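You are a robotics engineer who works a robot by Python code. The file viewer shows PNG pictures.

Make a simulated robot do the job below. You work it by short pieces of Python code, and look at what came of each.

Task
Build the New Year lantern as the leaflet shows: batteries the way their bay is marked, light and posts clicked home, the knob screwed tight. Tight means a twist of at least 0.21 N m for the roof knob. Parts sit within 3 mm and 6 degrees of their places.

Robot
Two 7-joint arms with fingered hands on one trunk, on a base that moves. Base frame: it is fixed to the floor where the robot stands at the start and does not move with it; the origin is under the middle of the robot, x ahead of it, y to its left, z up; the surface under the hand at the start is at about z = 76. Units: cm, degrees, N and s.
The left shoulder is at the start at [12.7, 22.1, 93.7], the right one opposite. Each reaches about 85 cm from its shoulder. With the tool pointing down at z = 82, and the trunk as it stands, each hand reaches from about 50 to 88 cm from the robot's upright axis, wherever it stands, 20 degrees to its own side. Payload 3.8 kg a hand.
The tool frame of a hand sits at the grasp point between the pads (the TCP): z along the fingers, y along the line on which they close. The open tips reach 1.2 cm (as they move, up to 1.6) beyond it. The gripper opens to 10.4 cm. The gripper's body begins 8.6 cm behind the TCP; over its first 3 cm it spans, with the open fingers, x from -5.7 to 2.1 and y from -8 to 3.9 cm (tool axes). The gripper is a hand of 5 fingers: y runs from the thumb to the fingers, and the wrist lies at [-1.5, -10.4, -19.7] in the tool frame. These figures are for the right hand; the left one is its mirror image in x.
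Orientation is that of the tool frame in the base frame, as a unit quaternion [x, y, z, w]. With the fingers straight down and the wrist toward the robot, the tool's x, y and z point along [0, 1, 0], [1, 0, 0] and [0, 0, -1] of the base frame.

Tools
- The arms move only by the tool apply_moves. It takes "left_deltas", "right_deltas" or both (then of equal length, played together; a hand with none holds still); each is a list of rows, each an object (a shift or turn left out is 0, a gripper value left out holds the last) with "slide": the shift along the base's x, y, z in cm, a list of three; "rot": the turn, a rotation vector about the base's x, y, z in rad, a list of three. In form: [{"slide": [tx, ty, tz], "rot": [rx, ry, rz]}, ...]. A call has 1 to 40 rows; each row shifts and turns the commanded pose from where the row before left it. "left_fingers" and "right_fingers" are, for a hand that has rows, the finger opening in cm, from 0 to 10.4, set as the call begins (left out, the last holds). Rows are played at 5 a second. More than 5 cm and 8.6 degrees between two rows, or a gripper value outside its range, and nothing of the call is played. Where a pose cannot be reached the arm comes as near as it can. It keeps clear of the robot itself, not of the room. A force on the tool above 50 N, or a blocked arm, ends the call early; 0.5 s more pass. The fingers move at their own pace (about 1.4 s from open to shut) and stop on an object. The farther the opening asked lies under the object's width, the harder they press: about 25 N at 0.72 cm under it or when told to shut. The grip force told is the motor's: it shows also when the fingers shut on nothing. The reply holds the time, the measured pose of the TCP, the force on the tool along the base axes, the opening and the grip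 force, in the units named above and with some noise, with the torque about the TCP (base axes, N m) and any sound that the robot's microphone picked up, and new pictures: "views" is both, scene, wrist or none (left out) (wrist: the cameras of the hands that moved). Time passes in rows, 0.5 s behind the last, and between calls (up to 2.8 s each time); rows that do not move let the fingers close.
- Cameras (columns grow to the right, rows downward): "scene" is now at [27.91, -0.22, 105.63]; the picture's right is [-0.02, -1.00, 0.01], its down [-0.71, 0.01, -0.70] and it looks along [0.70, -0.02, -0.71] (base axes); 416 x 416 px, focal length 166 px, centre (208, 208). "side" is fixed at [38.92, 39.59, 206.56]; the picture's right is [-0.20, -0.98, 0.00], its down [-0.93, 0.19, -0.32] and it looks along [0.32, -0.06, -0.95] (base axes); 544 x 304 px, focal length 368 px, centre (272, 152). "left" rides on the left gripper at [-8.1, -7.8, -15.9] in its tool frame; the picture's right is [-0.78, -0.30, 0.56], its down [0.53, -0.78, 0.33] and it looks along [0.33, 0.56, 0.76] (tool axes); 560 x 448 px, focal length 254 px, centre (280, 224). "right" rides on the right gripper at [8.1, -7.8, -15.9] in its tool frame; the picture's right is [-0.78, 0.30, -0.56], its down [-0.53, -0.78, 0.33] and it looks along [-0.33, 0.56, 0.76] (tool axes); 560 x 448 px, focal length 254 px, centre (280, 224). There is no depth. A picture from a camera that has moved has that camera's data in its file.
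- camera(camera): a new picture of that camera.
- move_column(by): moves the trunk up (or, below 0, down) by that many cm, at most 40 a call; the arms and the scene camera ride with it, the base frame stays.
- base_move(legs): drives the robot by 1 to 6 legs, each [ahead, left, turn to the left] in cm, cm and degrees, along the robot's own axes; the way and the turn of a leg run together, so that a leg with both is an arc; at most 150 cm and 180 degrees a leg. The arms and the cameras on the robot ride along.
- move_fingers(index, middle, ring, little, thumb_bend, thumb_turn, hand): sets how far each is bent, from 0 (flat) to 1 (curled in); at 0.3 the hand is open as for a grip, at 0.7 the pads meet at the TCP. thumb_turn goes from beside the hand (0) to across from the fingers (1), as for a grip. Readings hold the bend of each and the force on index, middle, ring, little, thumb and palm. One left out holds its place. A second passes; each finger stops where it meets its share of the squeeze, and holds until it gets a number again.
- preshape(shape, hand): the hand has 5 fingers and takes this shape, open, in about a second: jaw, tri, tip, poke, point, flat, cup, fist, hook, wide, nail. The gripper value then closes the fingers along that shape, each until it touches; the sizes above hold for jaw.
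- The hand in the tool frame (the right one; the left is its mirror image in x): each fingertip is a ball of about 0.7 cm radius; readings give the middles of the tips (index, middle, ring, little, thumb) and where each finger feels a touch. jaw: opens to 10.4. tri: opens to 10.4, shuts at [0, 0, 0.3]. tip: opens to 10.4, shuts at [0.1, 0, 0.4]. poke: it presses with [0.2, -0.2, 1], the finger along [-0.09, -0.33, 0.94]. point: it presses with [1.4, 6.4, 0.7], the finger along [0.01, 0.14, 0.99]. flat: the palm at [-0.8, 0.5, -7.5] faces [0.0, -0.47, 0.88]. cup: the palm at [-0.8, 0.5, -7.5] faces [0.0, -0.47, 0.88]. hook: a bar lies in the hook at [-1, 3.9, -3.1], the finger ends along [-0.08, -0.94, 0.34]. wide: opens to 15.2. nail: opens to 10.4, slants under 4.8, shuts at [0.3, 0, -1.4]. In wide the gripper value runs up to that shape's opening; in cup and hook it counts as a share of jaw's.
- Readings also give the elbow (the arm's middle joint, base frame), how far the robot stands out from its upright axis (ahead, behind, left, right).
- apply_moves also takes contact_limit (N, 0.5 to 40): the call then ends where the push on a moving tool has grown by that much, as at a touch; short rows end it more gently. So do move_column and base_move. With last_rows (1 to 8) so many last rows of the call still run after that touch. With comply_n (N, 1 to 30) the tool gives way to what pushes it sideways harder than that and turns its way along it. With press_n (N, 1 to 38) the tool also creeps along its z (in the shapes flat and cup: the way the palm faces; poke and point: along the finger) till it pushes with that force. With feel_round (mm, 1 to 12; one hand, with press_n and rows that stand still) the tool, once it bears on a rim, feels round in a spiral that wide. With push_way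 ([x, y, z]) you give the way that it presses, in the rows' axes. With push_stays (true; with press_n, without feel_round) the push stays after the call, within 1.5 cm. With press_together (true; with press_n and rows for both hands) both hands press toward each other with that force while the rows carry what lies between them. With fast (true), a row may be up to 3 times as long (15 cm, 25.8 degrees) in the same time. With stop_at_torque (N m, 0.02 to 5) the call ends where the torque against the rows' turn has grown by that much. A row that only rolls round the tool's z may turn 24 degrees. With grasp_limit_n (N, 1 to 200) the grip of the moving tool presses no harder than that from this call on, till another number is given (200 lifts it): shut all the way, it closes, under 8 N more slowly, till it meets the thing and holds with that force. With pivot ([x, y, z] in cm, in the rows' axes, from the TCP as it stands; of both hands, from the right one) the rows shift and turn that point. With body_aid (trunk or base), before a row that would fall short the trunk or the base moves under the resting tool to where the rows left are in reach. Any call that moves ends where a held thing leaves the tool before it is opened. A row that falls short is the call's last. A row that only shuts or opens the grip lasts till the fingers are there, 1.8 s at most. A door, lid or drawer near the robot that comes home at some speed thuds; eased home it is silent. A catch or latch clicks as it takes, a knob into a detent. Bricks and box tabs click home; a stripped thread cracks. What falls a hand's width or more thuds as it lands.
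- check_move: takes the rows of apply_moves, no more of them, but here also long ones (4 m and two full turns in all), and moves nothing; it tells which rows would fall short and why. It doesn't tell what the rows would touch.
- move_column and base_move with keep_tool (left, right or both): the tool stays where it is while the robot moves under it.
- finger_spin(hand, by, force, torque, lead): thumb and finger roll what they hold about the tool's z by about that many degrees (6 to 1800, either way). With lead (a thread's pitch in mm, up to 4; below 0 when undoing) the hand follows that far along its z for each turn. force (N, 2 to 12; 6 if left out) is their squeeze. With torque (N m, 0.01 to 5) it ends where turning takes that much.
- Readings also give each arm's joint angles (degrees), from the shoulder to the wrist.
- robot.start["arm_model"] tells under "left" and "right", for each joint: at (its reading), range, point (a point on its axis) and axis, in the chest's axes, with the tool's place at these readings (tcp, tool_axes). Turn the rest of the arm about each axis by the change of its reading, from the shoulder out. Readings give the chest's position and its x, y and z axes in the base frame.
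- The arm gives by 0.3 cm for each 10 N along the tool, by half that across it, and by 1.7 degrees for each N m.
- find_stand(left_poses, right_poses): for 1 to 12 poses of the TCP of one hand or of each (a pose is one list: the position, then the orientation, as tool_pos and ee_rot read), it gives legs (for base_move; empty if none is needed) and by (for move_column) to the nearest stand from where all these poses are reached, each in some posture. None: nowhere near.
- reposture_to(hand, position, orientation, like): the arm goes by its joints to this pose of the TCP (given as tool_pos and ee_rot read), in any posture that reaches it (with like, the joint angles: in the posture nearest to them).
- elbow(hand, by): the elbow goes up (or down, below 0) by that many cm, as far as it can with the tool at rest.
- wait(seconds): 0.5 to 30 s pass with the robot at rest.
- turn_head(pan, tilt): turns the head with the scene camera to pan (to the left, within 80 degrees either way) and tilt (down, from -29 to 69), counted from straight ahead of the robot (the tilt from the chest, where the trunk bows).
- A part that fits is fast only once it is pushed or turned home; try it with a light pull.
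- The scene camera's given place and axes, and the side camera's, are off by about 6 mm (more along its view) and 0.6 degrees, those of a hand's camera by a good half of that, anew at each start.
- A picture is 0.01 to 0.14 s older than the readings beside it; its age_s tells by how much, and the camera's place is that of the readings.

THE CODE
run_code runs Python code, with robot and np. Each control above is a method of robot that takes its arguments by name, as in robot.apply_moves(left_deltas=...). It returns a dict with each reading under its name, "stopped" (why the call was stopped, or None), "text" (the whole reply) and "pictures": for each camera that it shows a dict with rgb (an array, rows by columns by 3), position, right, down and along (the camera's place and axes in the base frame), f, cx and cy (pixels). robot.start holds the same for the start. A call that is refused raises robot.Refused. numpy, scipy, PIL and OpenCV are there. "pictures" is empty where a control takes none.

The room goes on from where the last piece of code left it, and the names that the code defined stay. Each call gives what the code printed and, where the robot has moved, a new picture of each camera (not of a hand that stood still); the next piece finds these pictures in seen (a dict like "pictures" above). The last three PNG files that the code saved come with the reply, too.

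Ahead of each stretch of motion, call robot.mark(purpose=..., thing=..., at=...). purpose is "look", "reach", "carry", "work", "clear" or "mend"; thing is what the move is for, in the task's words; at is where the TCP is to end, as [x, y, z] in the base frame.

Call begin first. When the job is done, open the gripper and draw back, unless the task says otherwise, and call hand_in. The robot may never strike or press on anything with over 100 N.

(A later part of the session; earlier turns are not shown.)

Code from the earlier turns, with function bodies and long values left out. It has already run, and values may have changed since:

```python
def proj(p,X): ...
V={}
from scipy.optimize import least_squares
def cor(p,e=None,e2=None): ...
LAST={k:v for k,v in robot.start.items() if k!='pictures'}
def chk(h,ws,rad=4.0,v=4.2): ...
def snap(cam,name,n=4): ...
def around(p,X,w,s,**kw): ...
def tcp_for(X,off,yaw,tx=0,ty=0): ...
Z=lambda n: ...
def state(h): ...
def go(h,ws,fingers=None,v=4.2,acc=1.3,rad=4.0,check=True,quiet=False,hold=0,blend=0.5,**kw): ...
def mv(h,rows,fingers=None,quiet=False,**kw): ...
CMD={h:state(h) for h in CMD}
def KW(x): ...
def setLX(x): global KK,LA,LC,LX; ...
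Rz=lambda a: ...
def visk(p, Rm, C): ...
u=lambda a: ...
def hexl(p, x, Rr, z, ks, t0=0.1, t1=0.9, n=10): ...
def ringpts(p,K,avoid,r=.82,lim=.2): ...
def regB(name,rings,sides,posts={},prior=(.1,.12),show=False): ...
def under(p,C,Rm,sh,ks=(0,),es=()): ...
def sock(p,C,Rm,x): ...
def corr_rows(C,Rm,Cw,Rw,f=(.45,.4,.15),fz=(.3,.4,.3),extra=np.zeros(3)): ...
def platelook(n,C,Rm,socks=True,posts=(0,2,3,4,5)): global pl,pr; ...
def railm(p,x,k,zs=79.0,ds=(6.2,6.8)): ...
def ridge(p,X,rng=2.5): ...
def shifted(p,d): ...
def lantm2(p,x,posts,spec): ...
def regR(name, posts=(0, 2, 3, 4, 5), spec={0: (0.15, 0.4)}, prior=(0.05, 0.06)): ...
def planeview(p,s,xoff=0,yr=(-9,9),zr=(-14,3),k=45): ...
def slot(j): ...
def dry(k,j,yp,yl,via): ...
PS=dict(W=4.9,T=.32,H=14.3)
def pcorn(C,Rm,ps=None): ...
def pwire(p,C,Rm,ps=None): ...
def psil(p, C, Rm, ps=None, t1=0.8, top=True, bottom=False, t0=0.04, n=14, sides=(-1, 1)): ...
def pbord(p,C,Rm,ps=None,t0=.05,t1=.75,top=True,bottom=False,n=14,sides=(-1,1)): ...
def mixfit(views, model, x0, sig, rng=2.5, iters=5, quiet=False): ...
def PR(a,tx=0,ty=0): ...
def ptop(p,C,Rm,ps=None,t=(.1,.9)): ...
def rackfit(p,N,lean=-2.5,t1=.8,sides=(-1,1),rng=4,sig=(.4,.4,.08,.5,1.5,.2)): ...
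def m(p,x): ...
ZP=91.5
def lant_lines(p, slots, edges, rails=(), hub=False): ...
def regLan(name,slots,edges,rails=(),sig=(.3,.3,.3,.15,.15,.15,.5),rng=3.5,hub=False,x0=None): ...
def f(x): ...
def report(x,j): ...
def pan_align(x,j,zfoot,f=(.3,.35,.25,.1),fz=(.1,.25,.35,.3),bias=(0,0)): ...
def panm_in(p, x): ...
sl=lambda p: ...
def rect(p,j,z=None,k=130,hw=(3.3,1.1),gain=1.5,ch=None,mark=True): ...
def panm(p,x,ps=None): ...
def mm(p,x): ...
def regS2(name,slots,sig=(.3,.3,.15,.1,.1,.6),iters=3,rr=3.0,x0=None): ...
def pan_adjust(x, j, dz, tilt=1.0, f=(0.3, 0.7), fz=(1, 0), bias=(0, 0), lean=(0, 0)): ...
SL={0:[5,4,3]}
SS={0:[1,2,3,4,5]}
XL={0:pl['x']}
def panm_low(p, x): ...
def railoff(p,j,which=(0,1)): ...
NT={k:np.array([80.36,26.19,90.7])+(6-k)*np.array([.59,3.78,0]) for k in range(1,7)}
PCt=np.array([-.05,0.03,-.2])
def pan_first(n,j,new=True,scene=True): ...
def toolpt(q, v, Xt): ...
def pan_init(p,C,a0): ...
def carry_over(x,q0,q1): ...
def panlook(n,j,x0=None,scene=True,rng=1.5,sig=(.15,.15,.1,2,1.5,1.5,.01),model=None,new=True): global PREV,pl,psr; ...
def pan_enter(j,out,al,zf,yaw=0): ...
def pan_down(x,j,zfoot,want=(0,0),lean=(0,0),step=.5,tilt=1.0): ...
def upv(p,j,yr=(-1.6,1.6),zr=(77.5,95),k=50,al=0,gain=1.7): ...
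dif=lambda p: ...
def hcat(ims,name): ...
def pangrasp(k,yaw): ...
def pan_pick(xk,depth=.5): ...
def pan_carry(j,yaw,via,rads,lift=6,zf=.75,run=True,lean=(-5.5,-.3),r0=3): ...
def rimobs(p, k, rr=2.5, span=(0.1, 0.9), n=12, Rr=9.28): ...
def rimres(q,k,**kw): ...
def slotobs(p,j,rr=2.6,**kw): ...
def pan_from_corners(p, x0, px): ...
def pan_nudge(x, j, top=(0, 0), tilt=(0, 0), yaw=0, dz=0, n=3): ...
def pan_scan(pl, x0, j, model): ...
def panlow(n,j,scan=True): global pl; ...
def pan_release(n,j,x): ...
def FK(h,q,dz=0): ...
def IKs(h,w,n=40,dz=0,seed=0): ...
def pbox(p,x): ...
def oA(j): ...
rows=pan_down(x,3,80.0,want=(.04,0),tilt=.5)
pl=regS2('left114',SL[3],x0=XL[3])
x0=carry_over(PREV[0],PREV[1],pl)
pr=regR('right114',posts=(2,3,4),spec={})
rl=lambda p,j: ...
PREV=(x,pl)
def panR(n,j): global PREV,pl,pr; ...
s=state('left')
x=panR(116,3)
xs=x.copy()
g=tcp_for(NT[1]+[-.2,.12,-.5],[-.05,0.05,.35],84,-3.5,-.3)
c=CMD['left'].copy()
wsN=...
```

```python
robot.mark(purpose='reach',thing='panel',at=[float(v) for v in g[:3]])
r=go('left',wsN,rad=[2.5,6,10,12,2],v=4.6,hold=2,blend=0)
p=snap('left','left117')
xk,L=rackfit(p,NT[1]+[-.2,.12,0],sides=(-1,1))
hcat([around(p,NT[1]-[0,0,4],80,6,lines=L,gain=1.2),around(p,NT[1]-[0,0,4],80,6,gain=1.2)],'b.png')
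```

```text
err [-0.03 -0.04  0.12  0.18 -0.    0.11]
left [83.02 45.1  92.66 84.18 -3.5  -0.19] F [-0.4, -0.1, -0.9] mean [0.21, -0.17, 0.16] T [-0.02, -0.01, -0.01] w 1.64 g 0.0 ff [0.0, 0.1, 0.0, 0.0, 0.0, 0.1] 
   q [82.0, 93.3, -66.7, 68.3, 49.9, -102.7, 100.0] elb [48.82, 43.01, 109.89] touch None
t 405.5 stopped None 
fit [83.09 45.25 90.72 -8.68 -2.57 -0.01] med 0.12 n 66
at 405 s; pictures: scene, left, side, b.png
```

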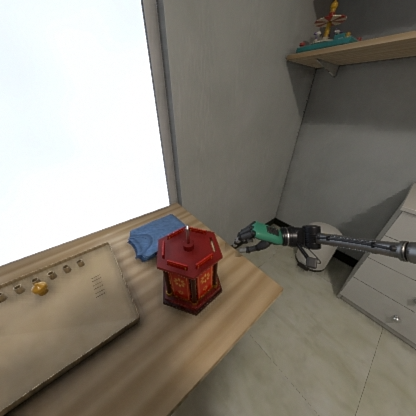

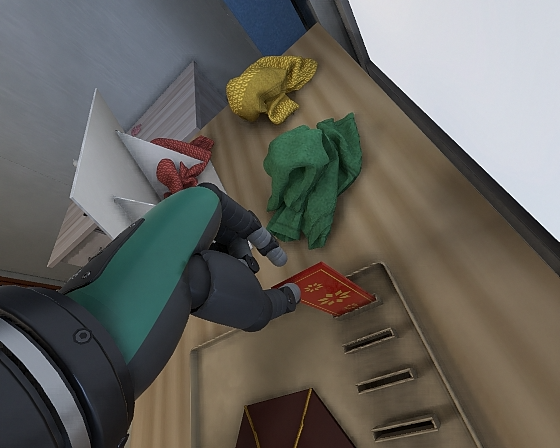

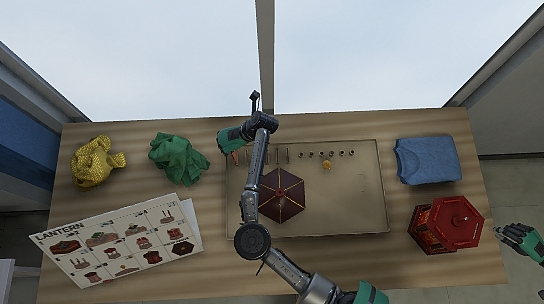

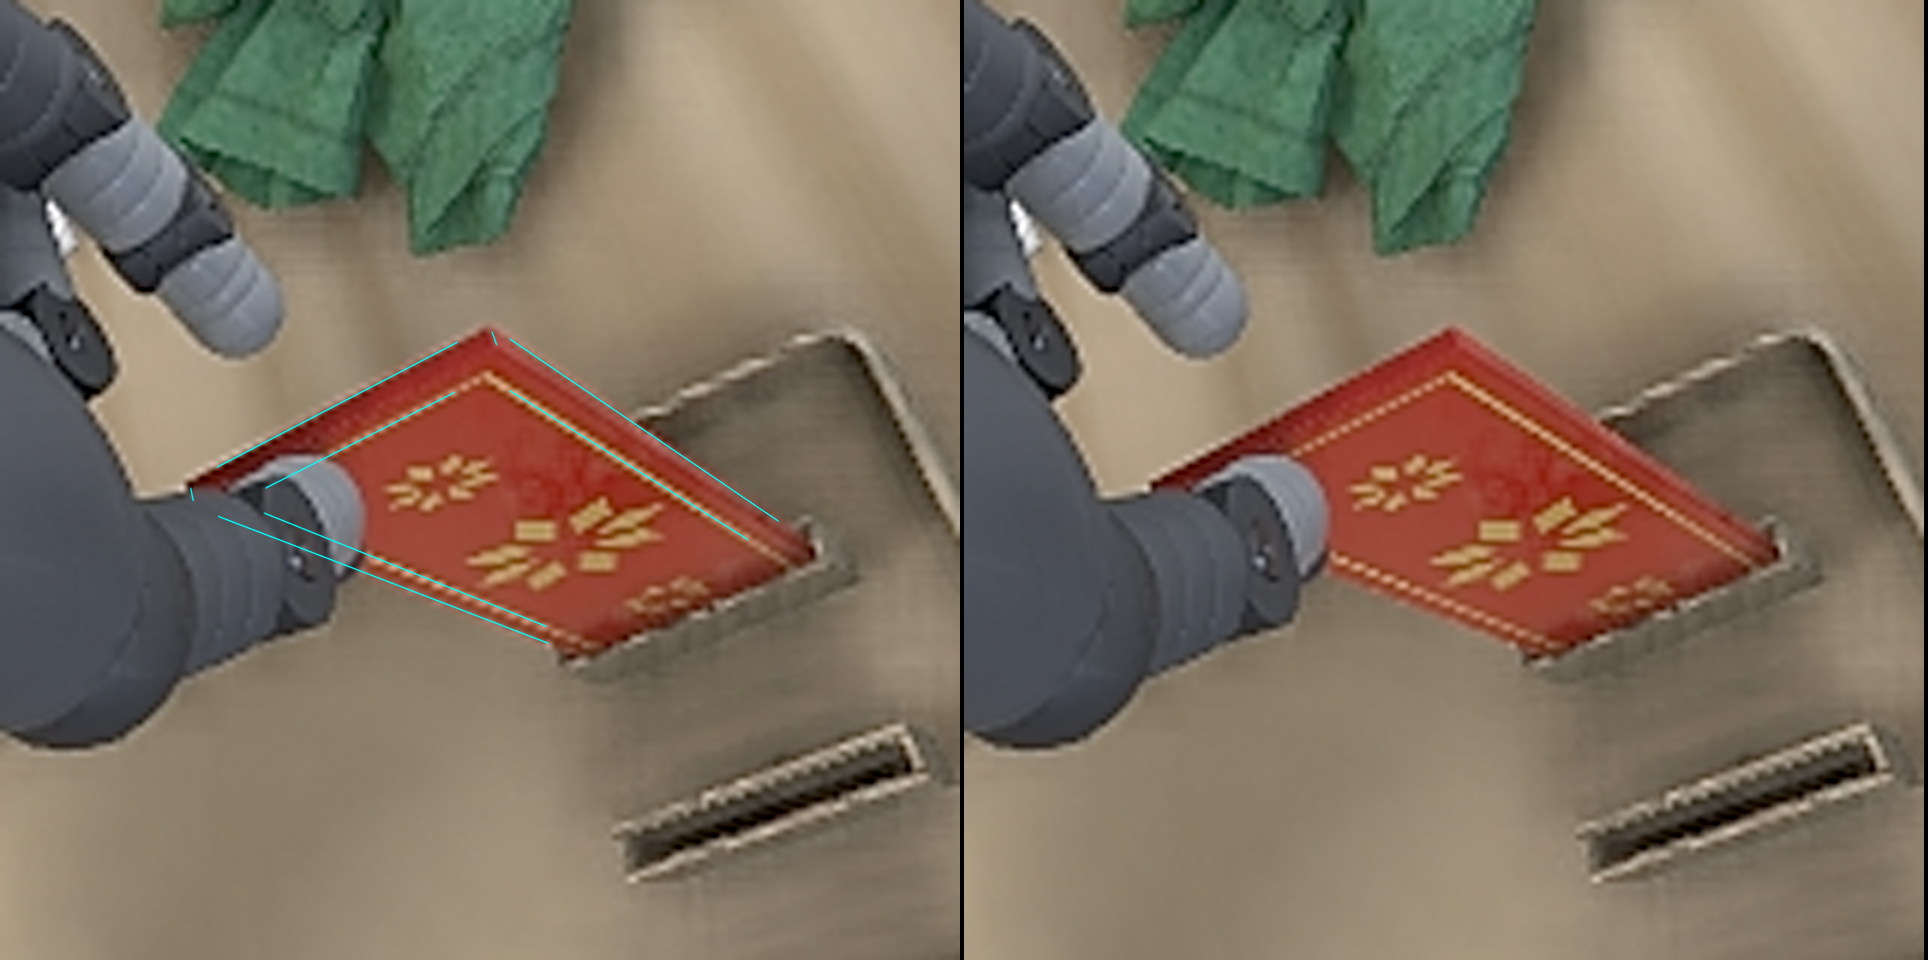

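```python
z0=pan_pick(xk,.5)
S,a=slot(2); w=tcp_for([S[0],S[1],ZP+.65+PS['H']],PCt,-121.5,-6.8,.8); w[:2]-=.1; c=CMD['left'].copy()
ws=[c+[0,0,6,0,0,0],[78,30,101,50,-4.4,0],[64,6,108.3,-45,-4.4,0],[38.5,-13,108.3,-105,-6,0],[37.5,-21,108.2,-118,-6.5,.5],w+[0,0,1.5,0,0,0],w]
rad=[2.5,8,10,5,3,1]
chk('left',ws+[w+[0,0,-14,0,0,0]],rad=rad+[.5])
robot.mark(purpose='carry',thing='panel',at=[float(w[0]),float(w[1]),93.1])
r=go('left',ws,rad=rad,v=4.4,acc=.9,hold=2,blend=0)
p=snap('left','left118'); snap('scene','scene118'); snap('right','right118')
L=[proj(p,np.array([slot(j)[0]+[0,0,ZP]+Rz(slot(j)[1]).apply([0,s_*2.7,0]) for s_ in (-1,1)])) for j in range(6)]
hcat([around(p,np.r_[slot(2)[0][:2],ZP],90,5,gain=1.3,lines=L),around(cor(V['right118']),np.r_[LX[:2],95],110,4,gain=1.3)],'a.png')
```

```text
[83.13 45.21 90.55 84.24 -3.53 -0.21] 0.2 [10.3, 0.0, 0.0, 0.1, 10.4, 0.0] [[-0.4, 0.21, 0.32], None, None, None, [-0.14, -0.17, 0.33]] [-0.38, 0.68, 0.4] [-0.15, -0.68, 0.13]
33 rows: every row is in reach 
err [-0.16 -0.03 -0.1   0.13  0.22  0.08]
left [  39.7   -24.73  106.33 -121.37   -6.58    0.88] F [-0.8, 1.0, -0.3] mean [0.32, 0.35, -0.01] T [0.0, -0.03, -0.02] w 0.21 g 11.9 ff [11.1, 0.0, 0.0, 0.0, 11.0, 0.0] 
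   q [101.4, 32.1, -63.2, 94.7, 99.8, -73.6, -11.7] elb [54.34, 14.01, 109.96] touch [[-0.19, 0.3, 0.36], None, None, None, [-0.09, -0.11, 0.35]]
t 415.8 stopped None
at 416 s; pictures: scene, left, side, a.png
```

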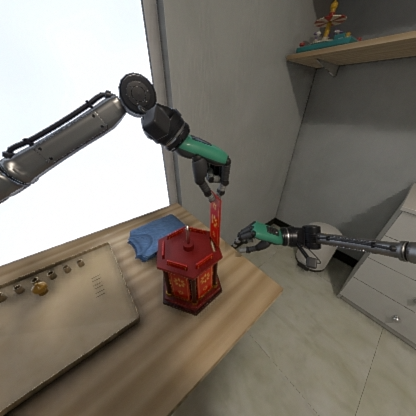

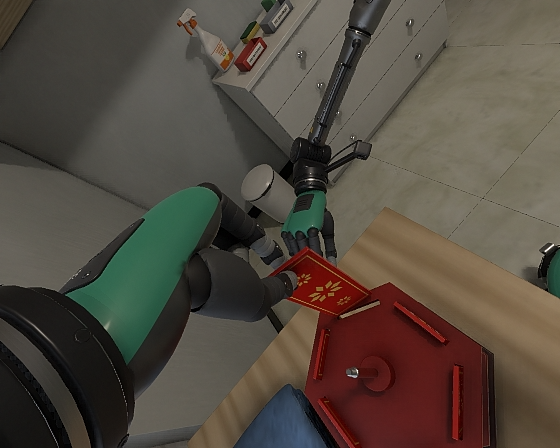

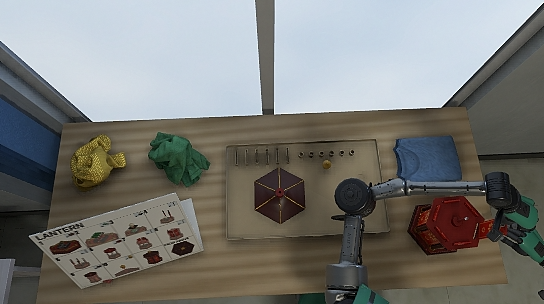

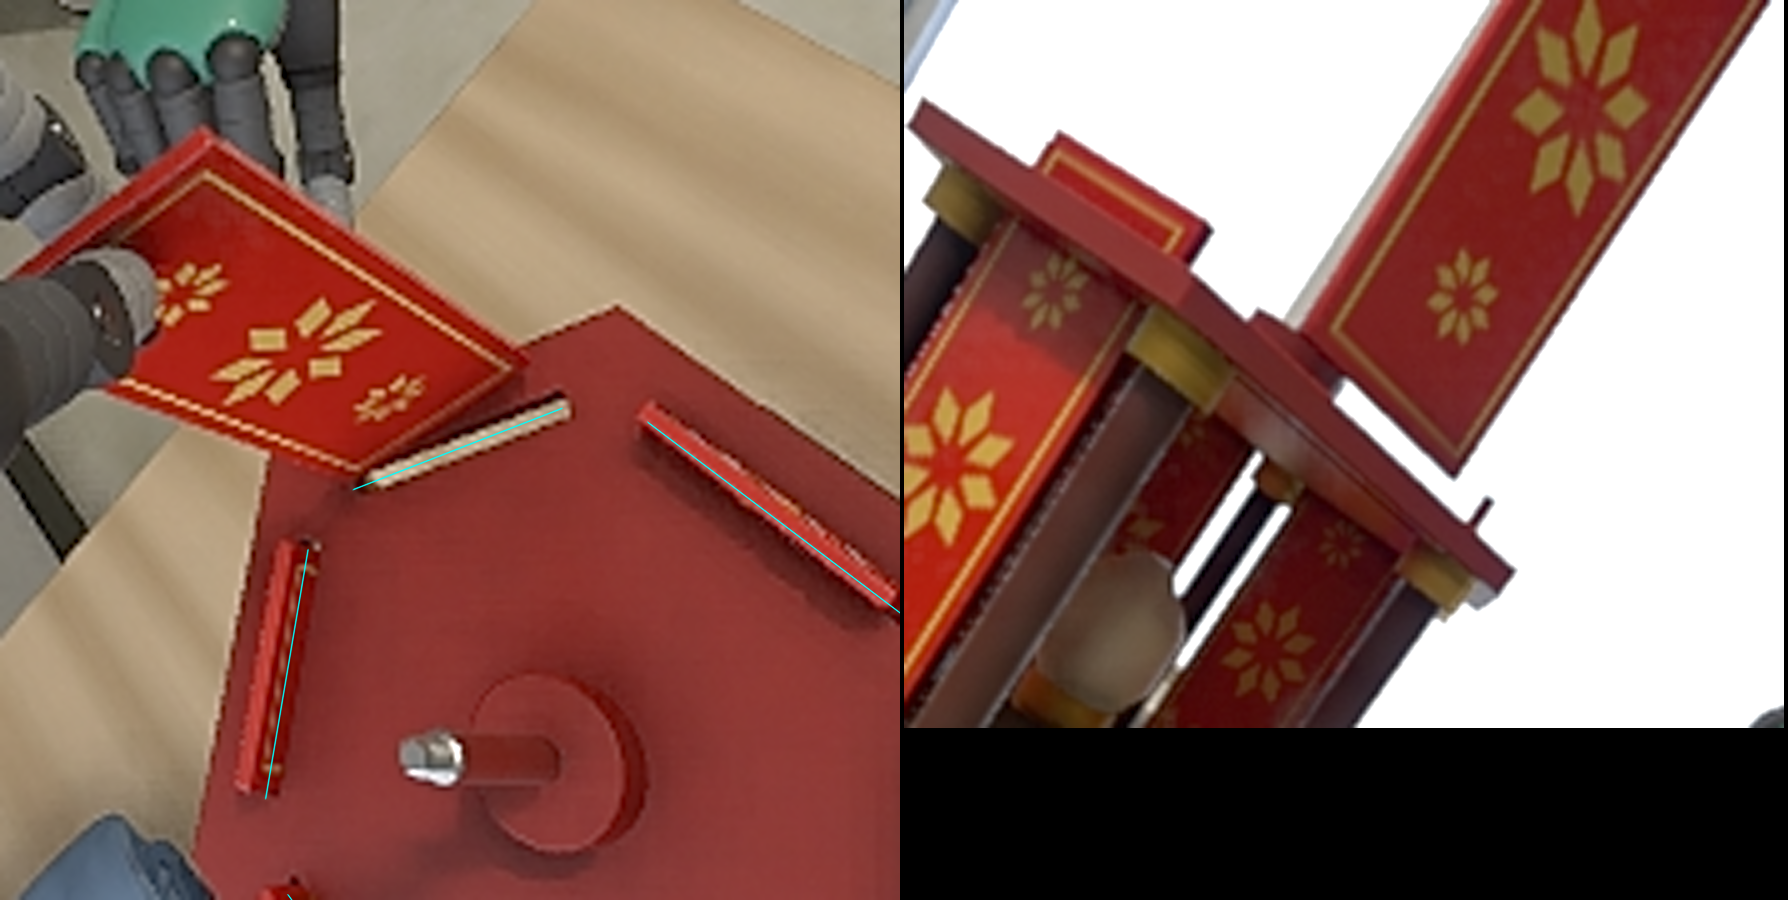

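```python
SL[2]=[2,'r1','r3','r0','r4',('r2',{'span':(.74,.95),'n':6})]; SS[2]=['r1','r2','r3','r4','r5']
q=regS2('left118',SL[2],rr=4,iters=5); XL[2]=q['x']; print([(k,rimres(q,k)) for k in (0,1,3,4)],rimres(q,2,span=(.74,.95),n=6))
s=state('left'); C=toolpt(q,V['left118'],PCt); pl=q
o=np.floor(proj(p,np.r_[slot(2)[0][:2],ZP])-90)
x0=np.r_[C,s[3]+90+8,0,0,14.48]; x0=pan_from_corners(q,x0,o+np.array([[515,362],[355,470]])/5); report(x0,2)
x=panlook(118,2,x0,rng=2,new=False,scene=False)
pr=regR('right118',posts=(2,3,4),spec={})
hcat([around(pr,np.r_[slot(2)[0][:2],97],90,5,gain=1.3,lines=pbox(pr,x))],'b.png'); print(LAST['left_fingertips'],LAST['left_bend'])
```

```text
left118 reg [ 0.11  0.04 -0.05 -0.01  0.01  0.47] med 0.24 n 78
[(0, (0.04, 0.05, 8)), (1, (0.01, 0.02, 12)), (3, (0.06, 0.04, 12)), (4, (0.01, 0.03, 10))] (0.02, 0.09, 6)
[-1.17  0.78  1.24 -0.68]
side 2 foot (out,along,z) [ 0.67  0.03 92.01] top [  0.16  -0.01 106.48] yaw err 12.05
left118 reg [ 0.11  0.04 -0.04 -0.01  0.01  0.48] med 0.24 n 78
fit [ 39.66 -24.73 106.49 -23.63  -1.49  -0.36  14.48] med 0.1 n 61
side 2 foot (out,along,z) [ 0.63  0.05 92.01] top [  0.28  -0.12 106.49] yaw err 11.87
fit [ 0.13  0.21 -0.65] med res 0.21 n 86
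[[-0.08, 0.73, 0.42], [0.89, -0.33, -5.74], [2.49, -0.44, -6.57], [3.71, -0.55, -7.11], [-0.28, -0.69, 0.25]] [0.7, 1.0, 1.0, 1.0, 0.71, 1.0]
at 416 s; pictures: a.png, b.png
```

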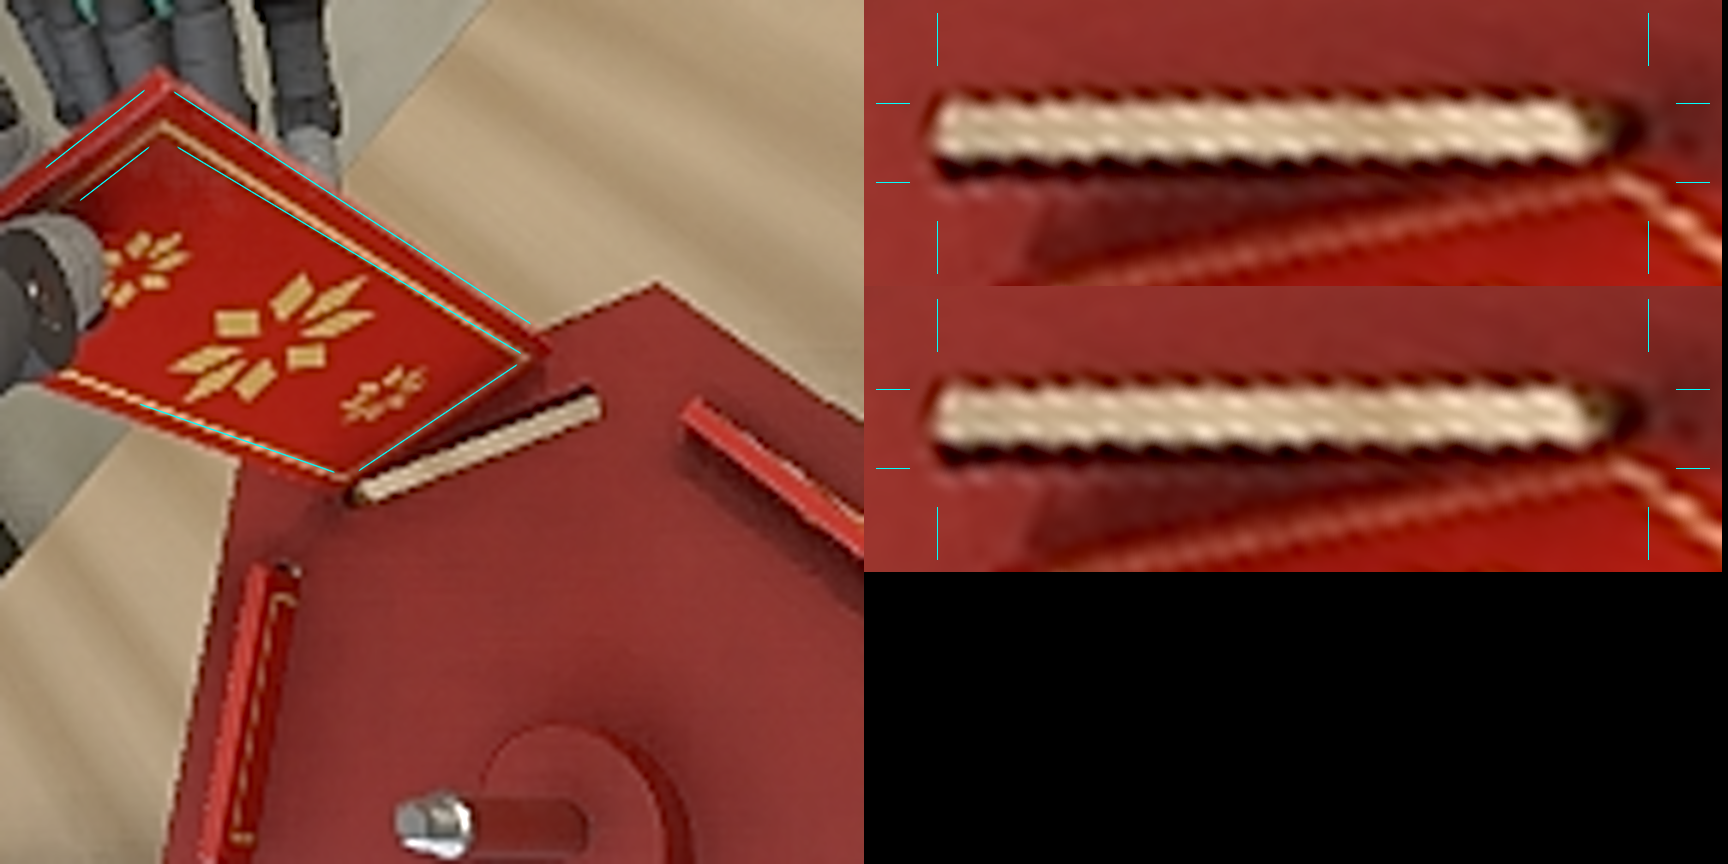

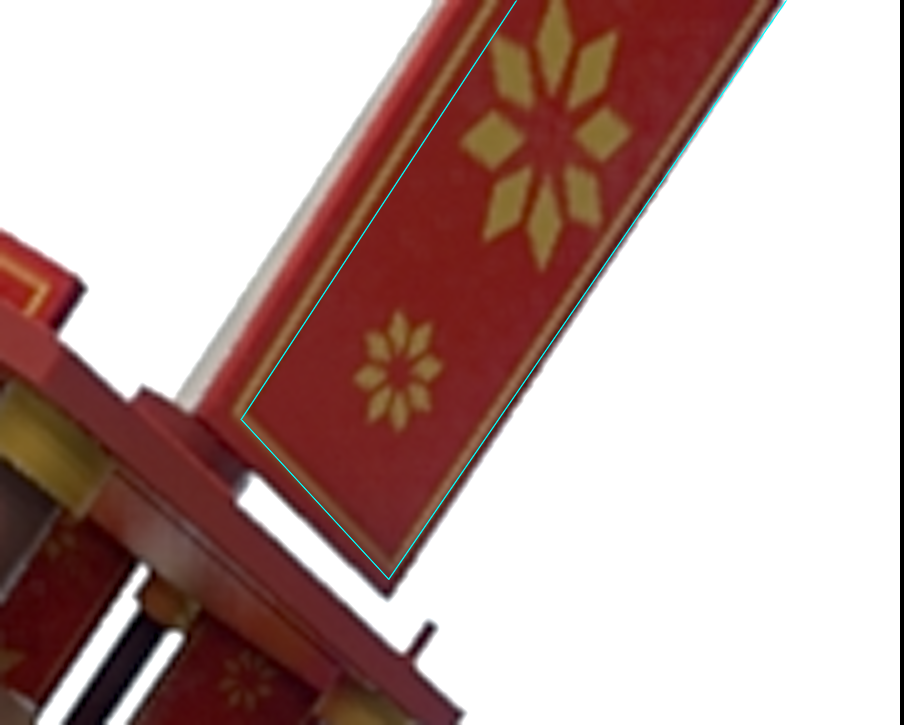

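```python
def pan3(p,x0,px):
    # px: top corner on the camera's side, lower corner on the camera's side, other lower corner
    def f(y):
        C=y[:3]; Rm=PR(*y[3:6]); v=Rm.inv().apply(p['position']-C); i=1 if v[0]>0 else -1; j=1 if v[1]>0 else -1
        P=lambda a,z:C+Rm.apply([a*PS['bx'],j*PS['T']/2,-z]); zb=PS['H']-PS['bz']
        return np.r_[(proj(p,np.array([P(i,PS['bz']),P(i,zb),P(-i,zb)]))-px).ravel(),(y[:3]-x0[:3])/[.3,.3,.1]*.5]
    s=least_squares(f,x0[:6]); print(s.fun); return np.r_[s.x,PS['H']]
x0=pan3(pl,np.r_[C,x[3:]],oA(2)+np.array([[163,125],[527,357],[345,478]])/6); report(x0,2)
x=panlook(118,2,x0,rng=1.2,new=False,scene=False)
hcat([around(pr,np.r_[slot(2)[0][:2],97],90,5,gain=1.3,lines=pbox(pr,x))],'b.png')
```

```text
[ 0.    0.06 -0.22  0.1   0.24 -0.09 -0.49 -0.19  0.11]
side 2 foot (out,along,z) [ 0.63  0.09 92.03] top [  0.42  -0.19 106.5 ] yaw err 12.04
left118 reg [ 0.11  0.04 -0.05 -0.01  0.01  0.46] med 0.24 n 78
fit [ 39.52 -24.82 106.52 -23.11  -0.89  -0.99  14.48] med 0.09 n 83
side 2 foot (out,along,z) [ 0.6   0.1  92.04] top [  0.43  -0.19 106.52] yaw err 12.39
at 416 s; pictures: a.png, b.png
```

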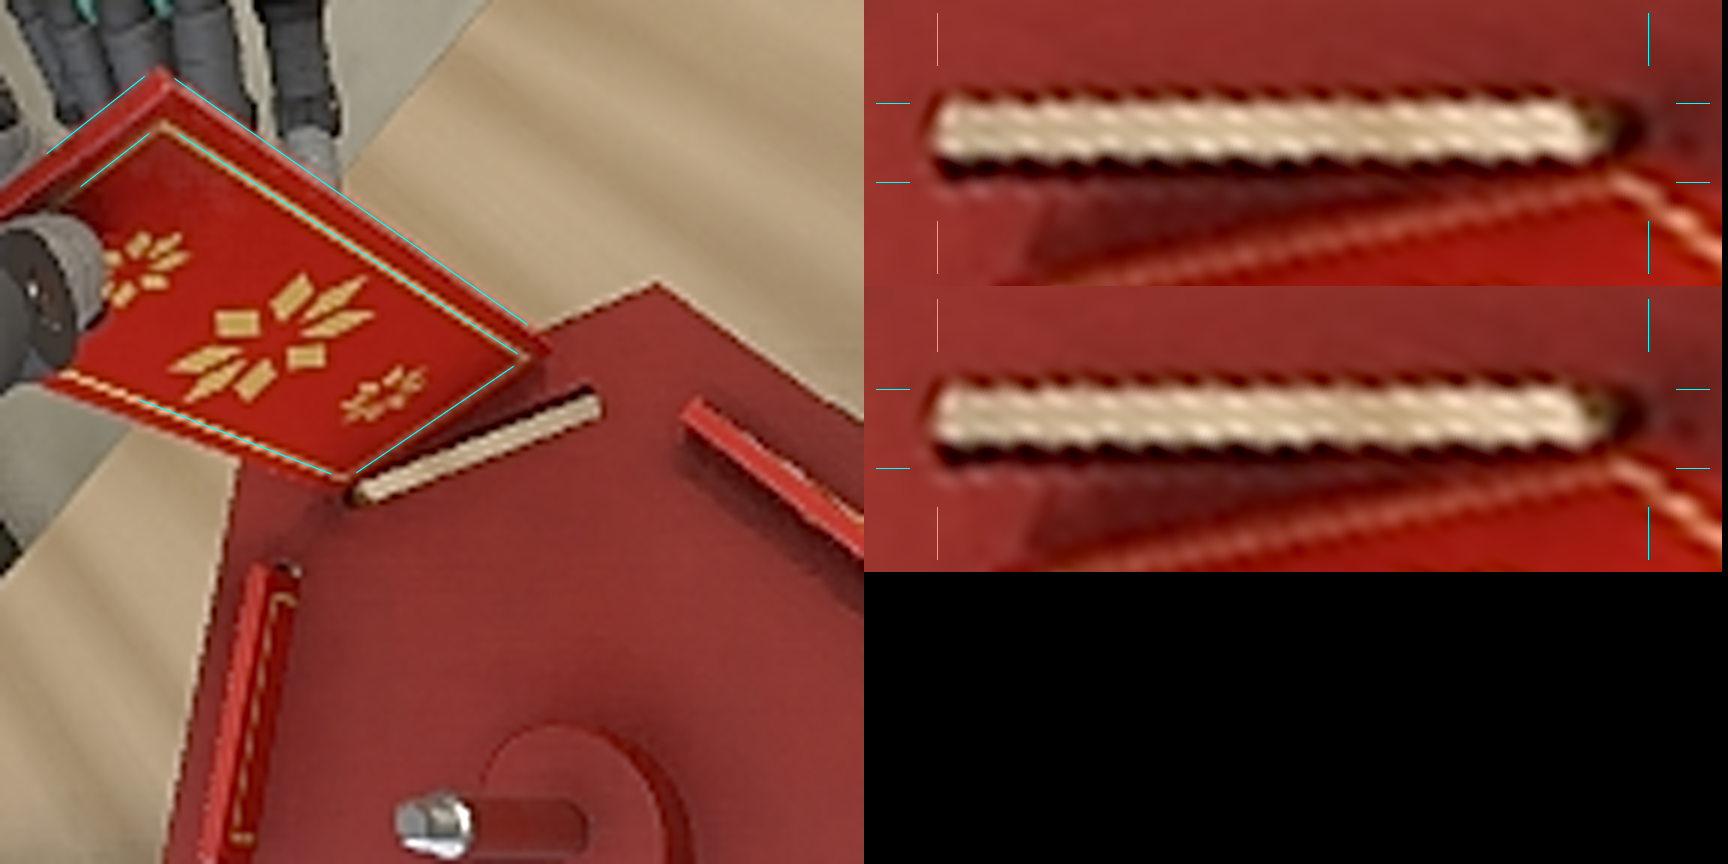

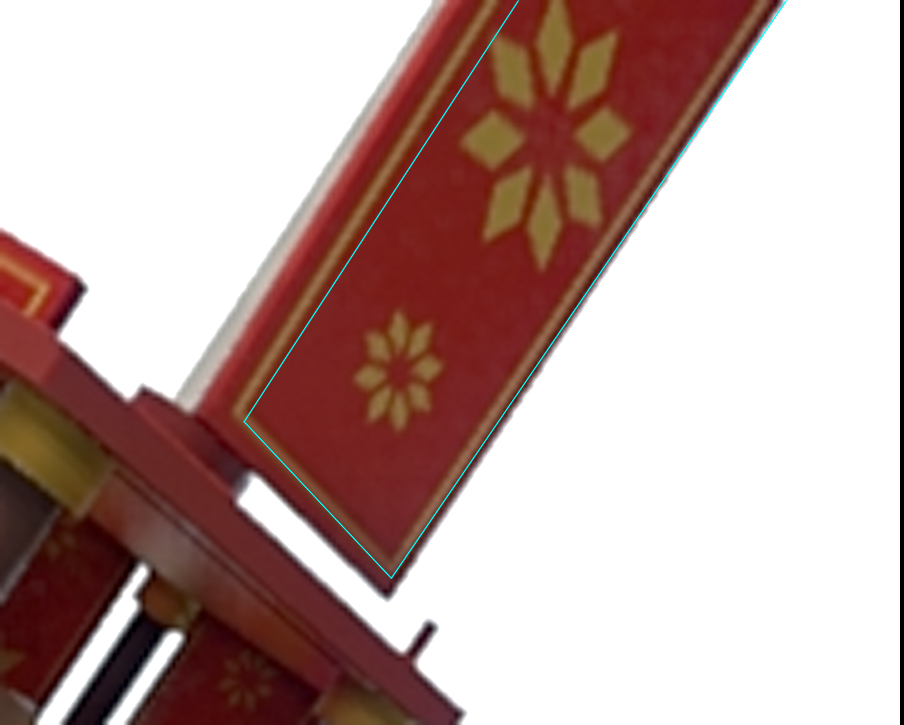

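```python
robot.mark(purpose='mend',thing='panel',at=[39.9,-24.6,93.1])
r=mv('left',pan_adjust(x,2,dz=-.1,f=(.12,.22,.28,.23,.15),fz=(0,0,.3,.4,.3))+Z(2),contact_limit=2.5)
SL[2]=['r1','r3','r0','r4',('r2',{'span':(.74,.95),'n':6})]
_rect=rect
def rect(p,j,**kw): return _rect(p,int(j[1]) if isinstance(j,str) else j,**kw)
x=panlook(119,2,scene=False); print(LAST['left_fingertips'])
```

```text
rot [  1.26   0.43 -12.39] shift [ 0.42  0.18 -0.1 ]
left [  40.05  -24.61  106.41 -133.97   -5.95   -0.23] F [0.0, -0.3, -0.5] mean [0.07, 0.02, -0.34] T [-0.02, 0.01, -0.04] w 0.17 g 12.4 ff [9.7, 0.0, 0.0, 0.0, 9.8, 0.0] 
   q [100.4, 28.3, -61.6, 86.2, 107.5, -79.7, -27.5] elb [53.41, 12.5, 109.99] touch [[-0.13, 0.18, 0.29], None, None, None, [-0.12, -0.26, 0.33]]
t 417.4 stopped None 
left119 reg [ 0.12  0.09 -0.13  0.    0.01  0.15] med 0.14 n 49
rigid: side 2 foot (out,along,z) [ 0.13 -0.11 92.04] top [  0.07  -0.11 106.52] yaw err -0.6
fit [ 39.75 -24.58 106.52 -36.76  -0.74   0.48  14.48] med 0.1 n 28
side 2 foot (out,along,z) [ 0.28 -0.26 92.04] top [  0.09  -0.14 106.52] yaw err -1.26
[[-0.06, 0.54, 0.4], [0.89, -0.33, -5.74], [2.49, -0.44, -6.57], [3.71, -0.55, -7.11], [-0.12, -0.7, 0.23]]
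at 417 s; pictures: scene, left, side, a.png
```

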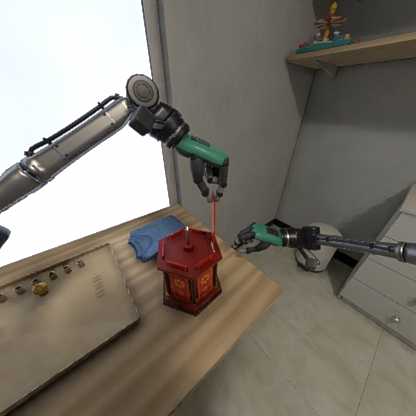

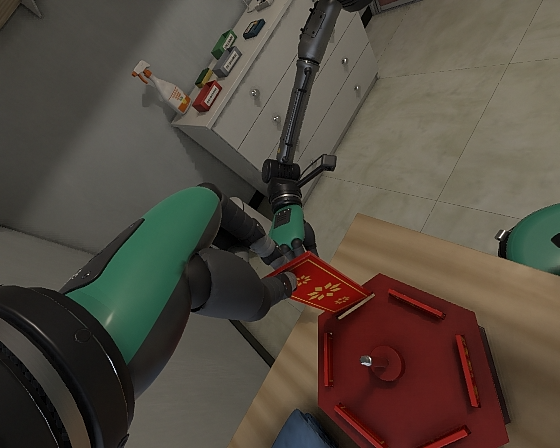

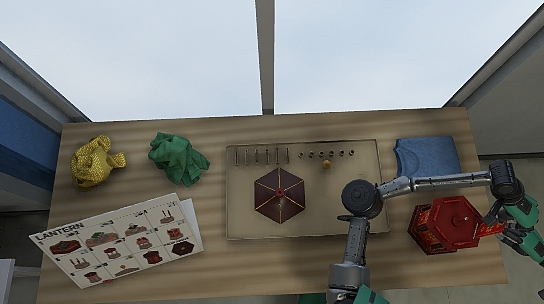

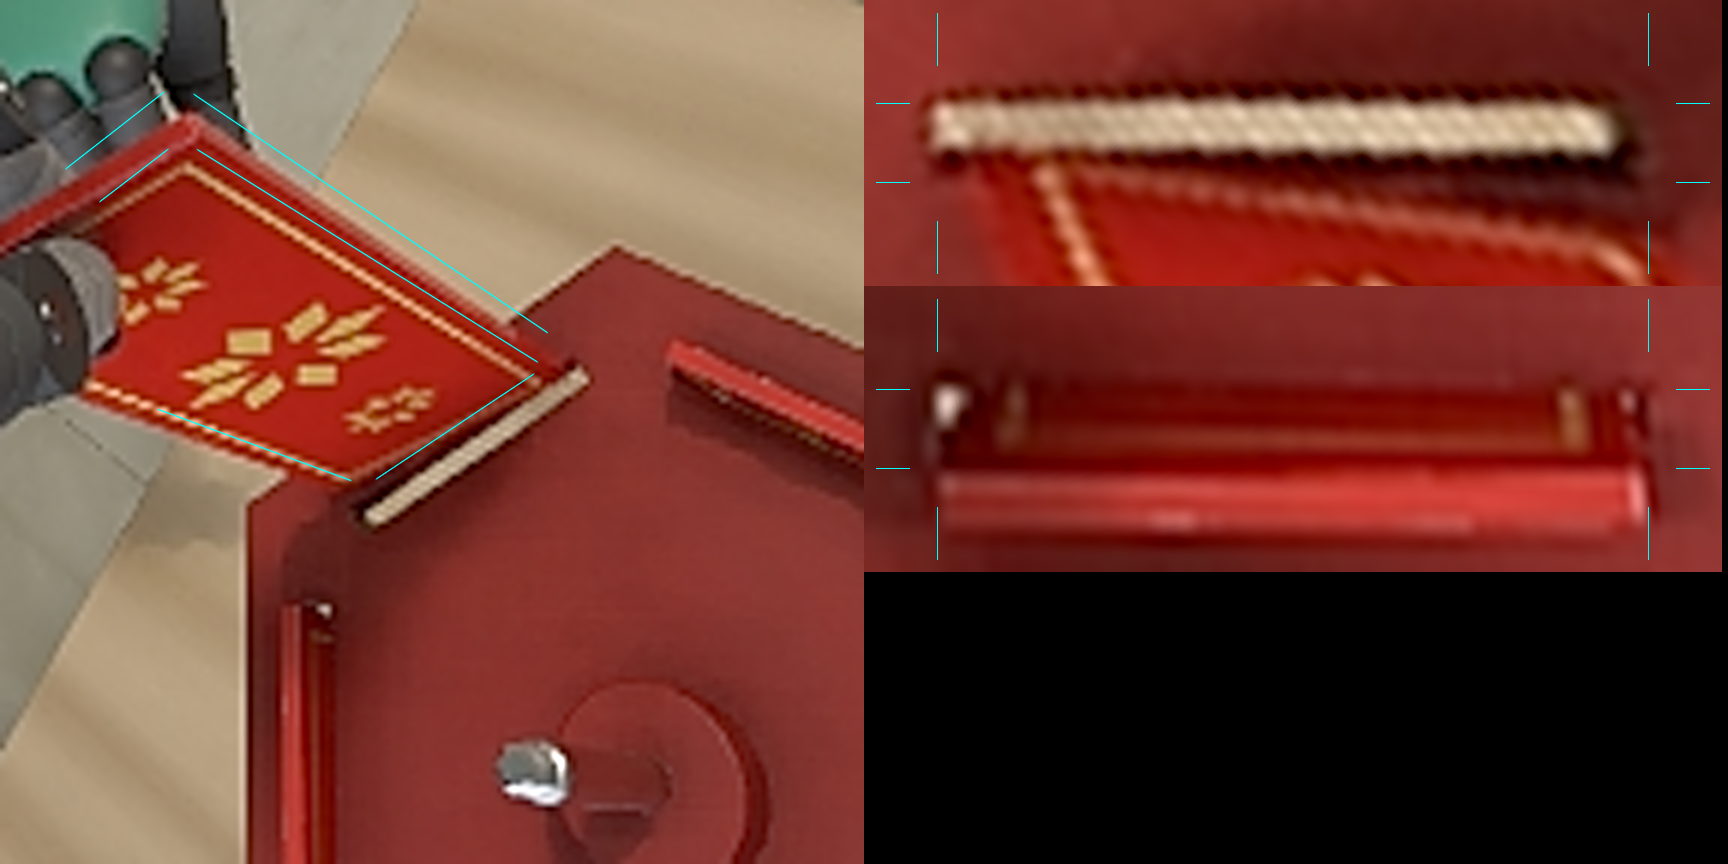

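```python
x0=pan3(pl,x,oA(2)+np.array([[183,166],[538,383],[345,479]])/6); report(x0,2)
x=panlook(119,2,x0,rng=1.2,new=False,scene=False)
```

```text
[ 0.02 -0.03 -0.16  0.1   0.17 -0.08  0.21 -0.    0.04]
side 2 foot (out,along,z) [ 0.36  0.01 92.05] top [  0.02  -0.03 106.52] yaw err -7.94
left119 reg [ 0.12  0.09 -0.13  0.    0.01  0.16] med 0.13 n 49
fit [ 39.88 -24.55 106.52 -43.28  -1.27  -0.36  14.48] med 0.06 n 80
side 2 foot (out,along,z) [ 0.33 -0.   92.04] top [  0.    -0.05 106.52] yaw err -7.78
at 417 s; pictures: a.png
```

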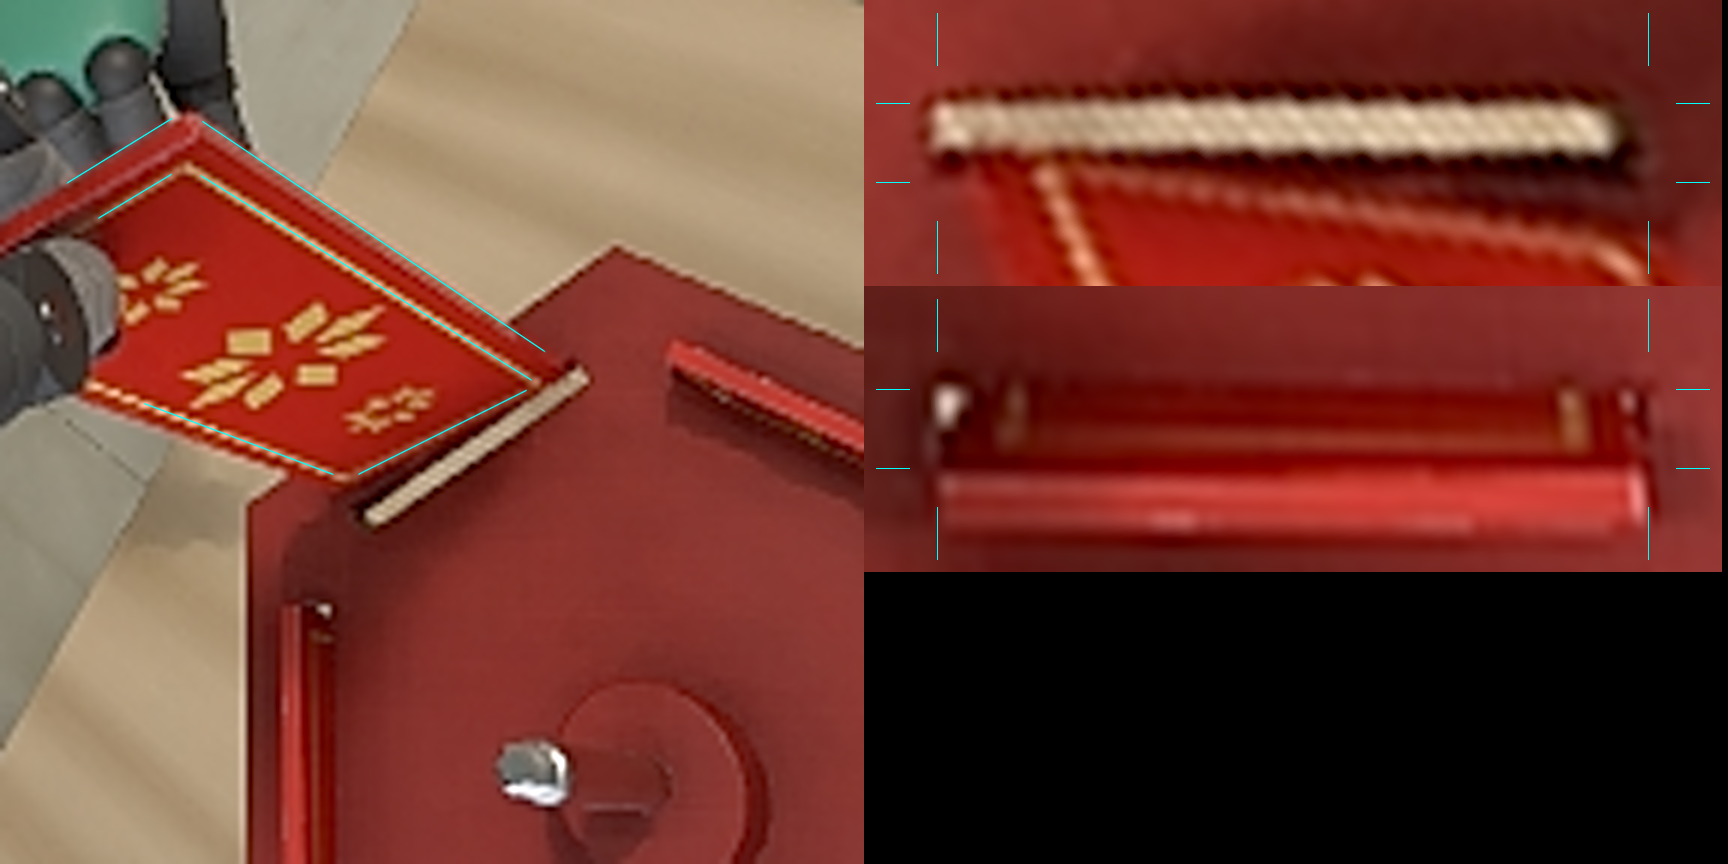

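```python
r=mv('left',pan_adjust(x,2,dz=-.15,f=(.2,.3,.3,.2),fz=(0,.3,.4,.3))+Z(2),contact_limit=2.5)
x=panlook(120,2,scene=False); print(LAST['left_fingertips'])
```

```text
rot [ 1.21 -0.53  7.78] shift [ 0.04  0.02 -0.14]
left [  40.16  -24.61  106.25 -125.78   -4.73   -0.6 ] F [0.5, 0.0, -0.7] mean [-0.13, 0.21, -0.59] T [0.0, 0.01, 0.01] w 0.17 g 12.2 ff [9.8, 0.0, 0.1, 0.0, 9.8, 0.0] 
   q [101.4, 29.9, -63.0, 89.7, 103.3, -77.3, -17.9] elb [53.93, 13.04, 110.1] touch [[-0.12, 0.21, 0.36], None, None, None, [-0.04, -0.22, 0.3]]
t 418.8 stopped None 
left120 reg [ 0.12  0.03 -0.11 -0.01  0.01  0.43] med 0.13 n 51
rigid: side 2 foot (out,along,z) [ 0.05  0.12 91.92] top [  0.06   0.11 106.4 ] yaw err 0.62
fit [ 39.98 -24.69 106.4  -34.93  -0.12  -0.11  14.48] med 0.02 n 55
side 2 foot (out,along,z) [ 0.08  0.14 91.92] top [  0.05   0.11 106.4 ] yaw err 0.57
[[-0.06, 0.54, 0.4], [0.89, -0.33, -5.74], [2.49, -0.44, -6.57], [3.71, -0.55, -7.11], [-0.12, -0.7, 0.23]]
at 419 s; pictures: scene, left, side, a.png
```

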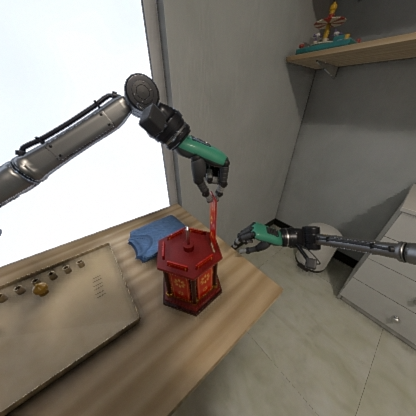

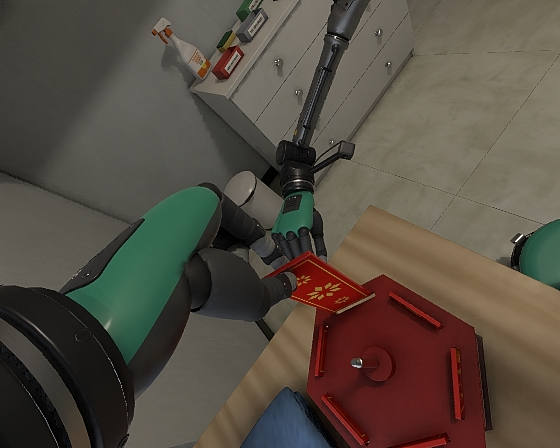

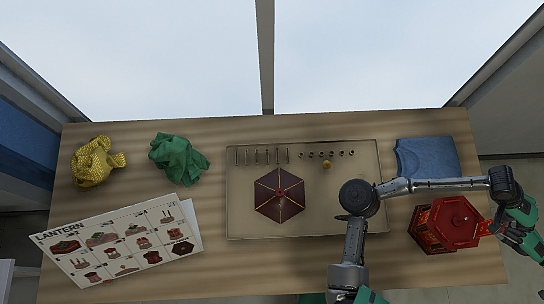

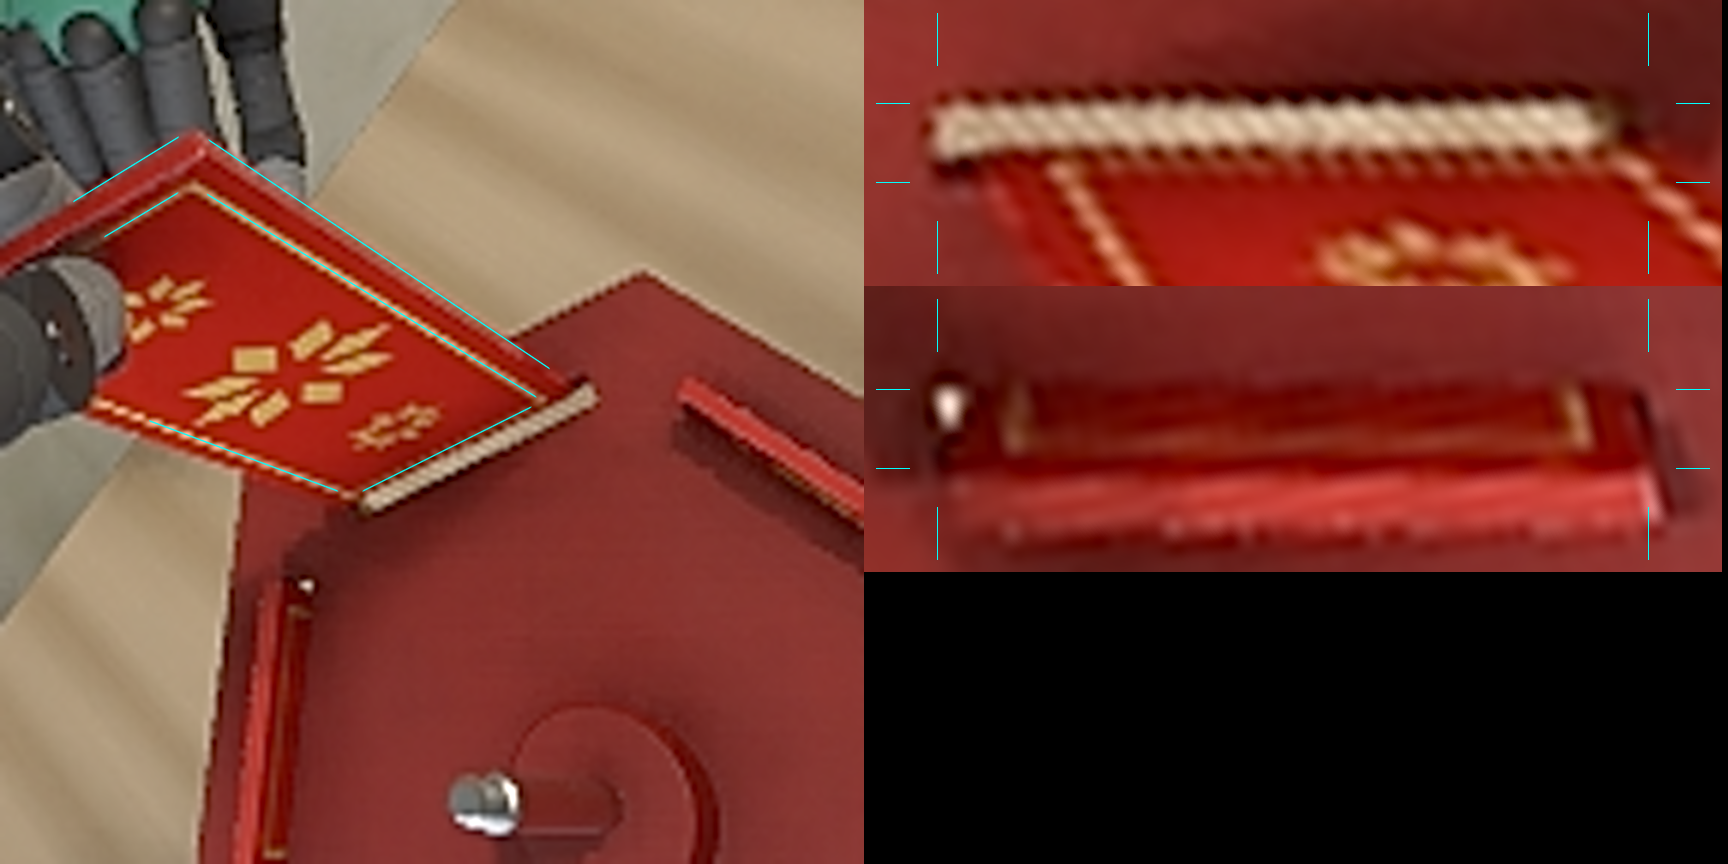

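```python
robot.mark(purpose='carry',thing='panel',at=[40.1,-24.5,93.1])
r=pan_enter(2,0.06,0.09,91.92,yaw=.3)
x=panlook(121,2,model=panm_in,scene=False)
```

```text
left [  40.15  -24.5   105.74 -126.32   -4.74   -0.69] F [-0.3, 0.8, 0.0] mean None T [0.01, -0.02, 0.0] w 0.19 g 12.4 ff [10.2, 0.0, 0.0, 0.0, 10.3, 0.1] 
   q [100.6, 30.2, -62.9, 90.3, 103.2, -77.2, -18.4] elb [54.13, 13.32, 109.87] touch [[-0.19, 0.2, 0.26], None, None, None, [-0.11, -0.02, 0.33]]
t 420.5 stopped stopped in row 6 (left hand): the force on the tool changed by as much as was asked; the commanded pose now lies on the row's line, as far along as the tool got 
left121 reg [ 0.09  0.02 -0.05 -0.01  0.01  0.47] med 0.17 n 51
rigid: side 2 foot (out,along,z) [-0.02  0.03 91.4 ] top [ -0.08   0.02 105.88] yaw err 0.03
fit [ 39.92 -24.53 105.88 -35.49  -0.6    0.35  14.48] med 0.13 n 13
side 2 foot (out,along,z) [ 0.11 -0.11 91.4 ] top [ -0.05  -0.03 105.88] yaw err 0.01
at 421 s; pictures: scene, left, side, a.png
```

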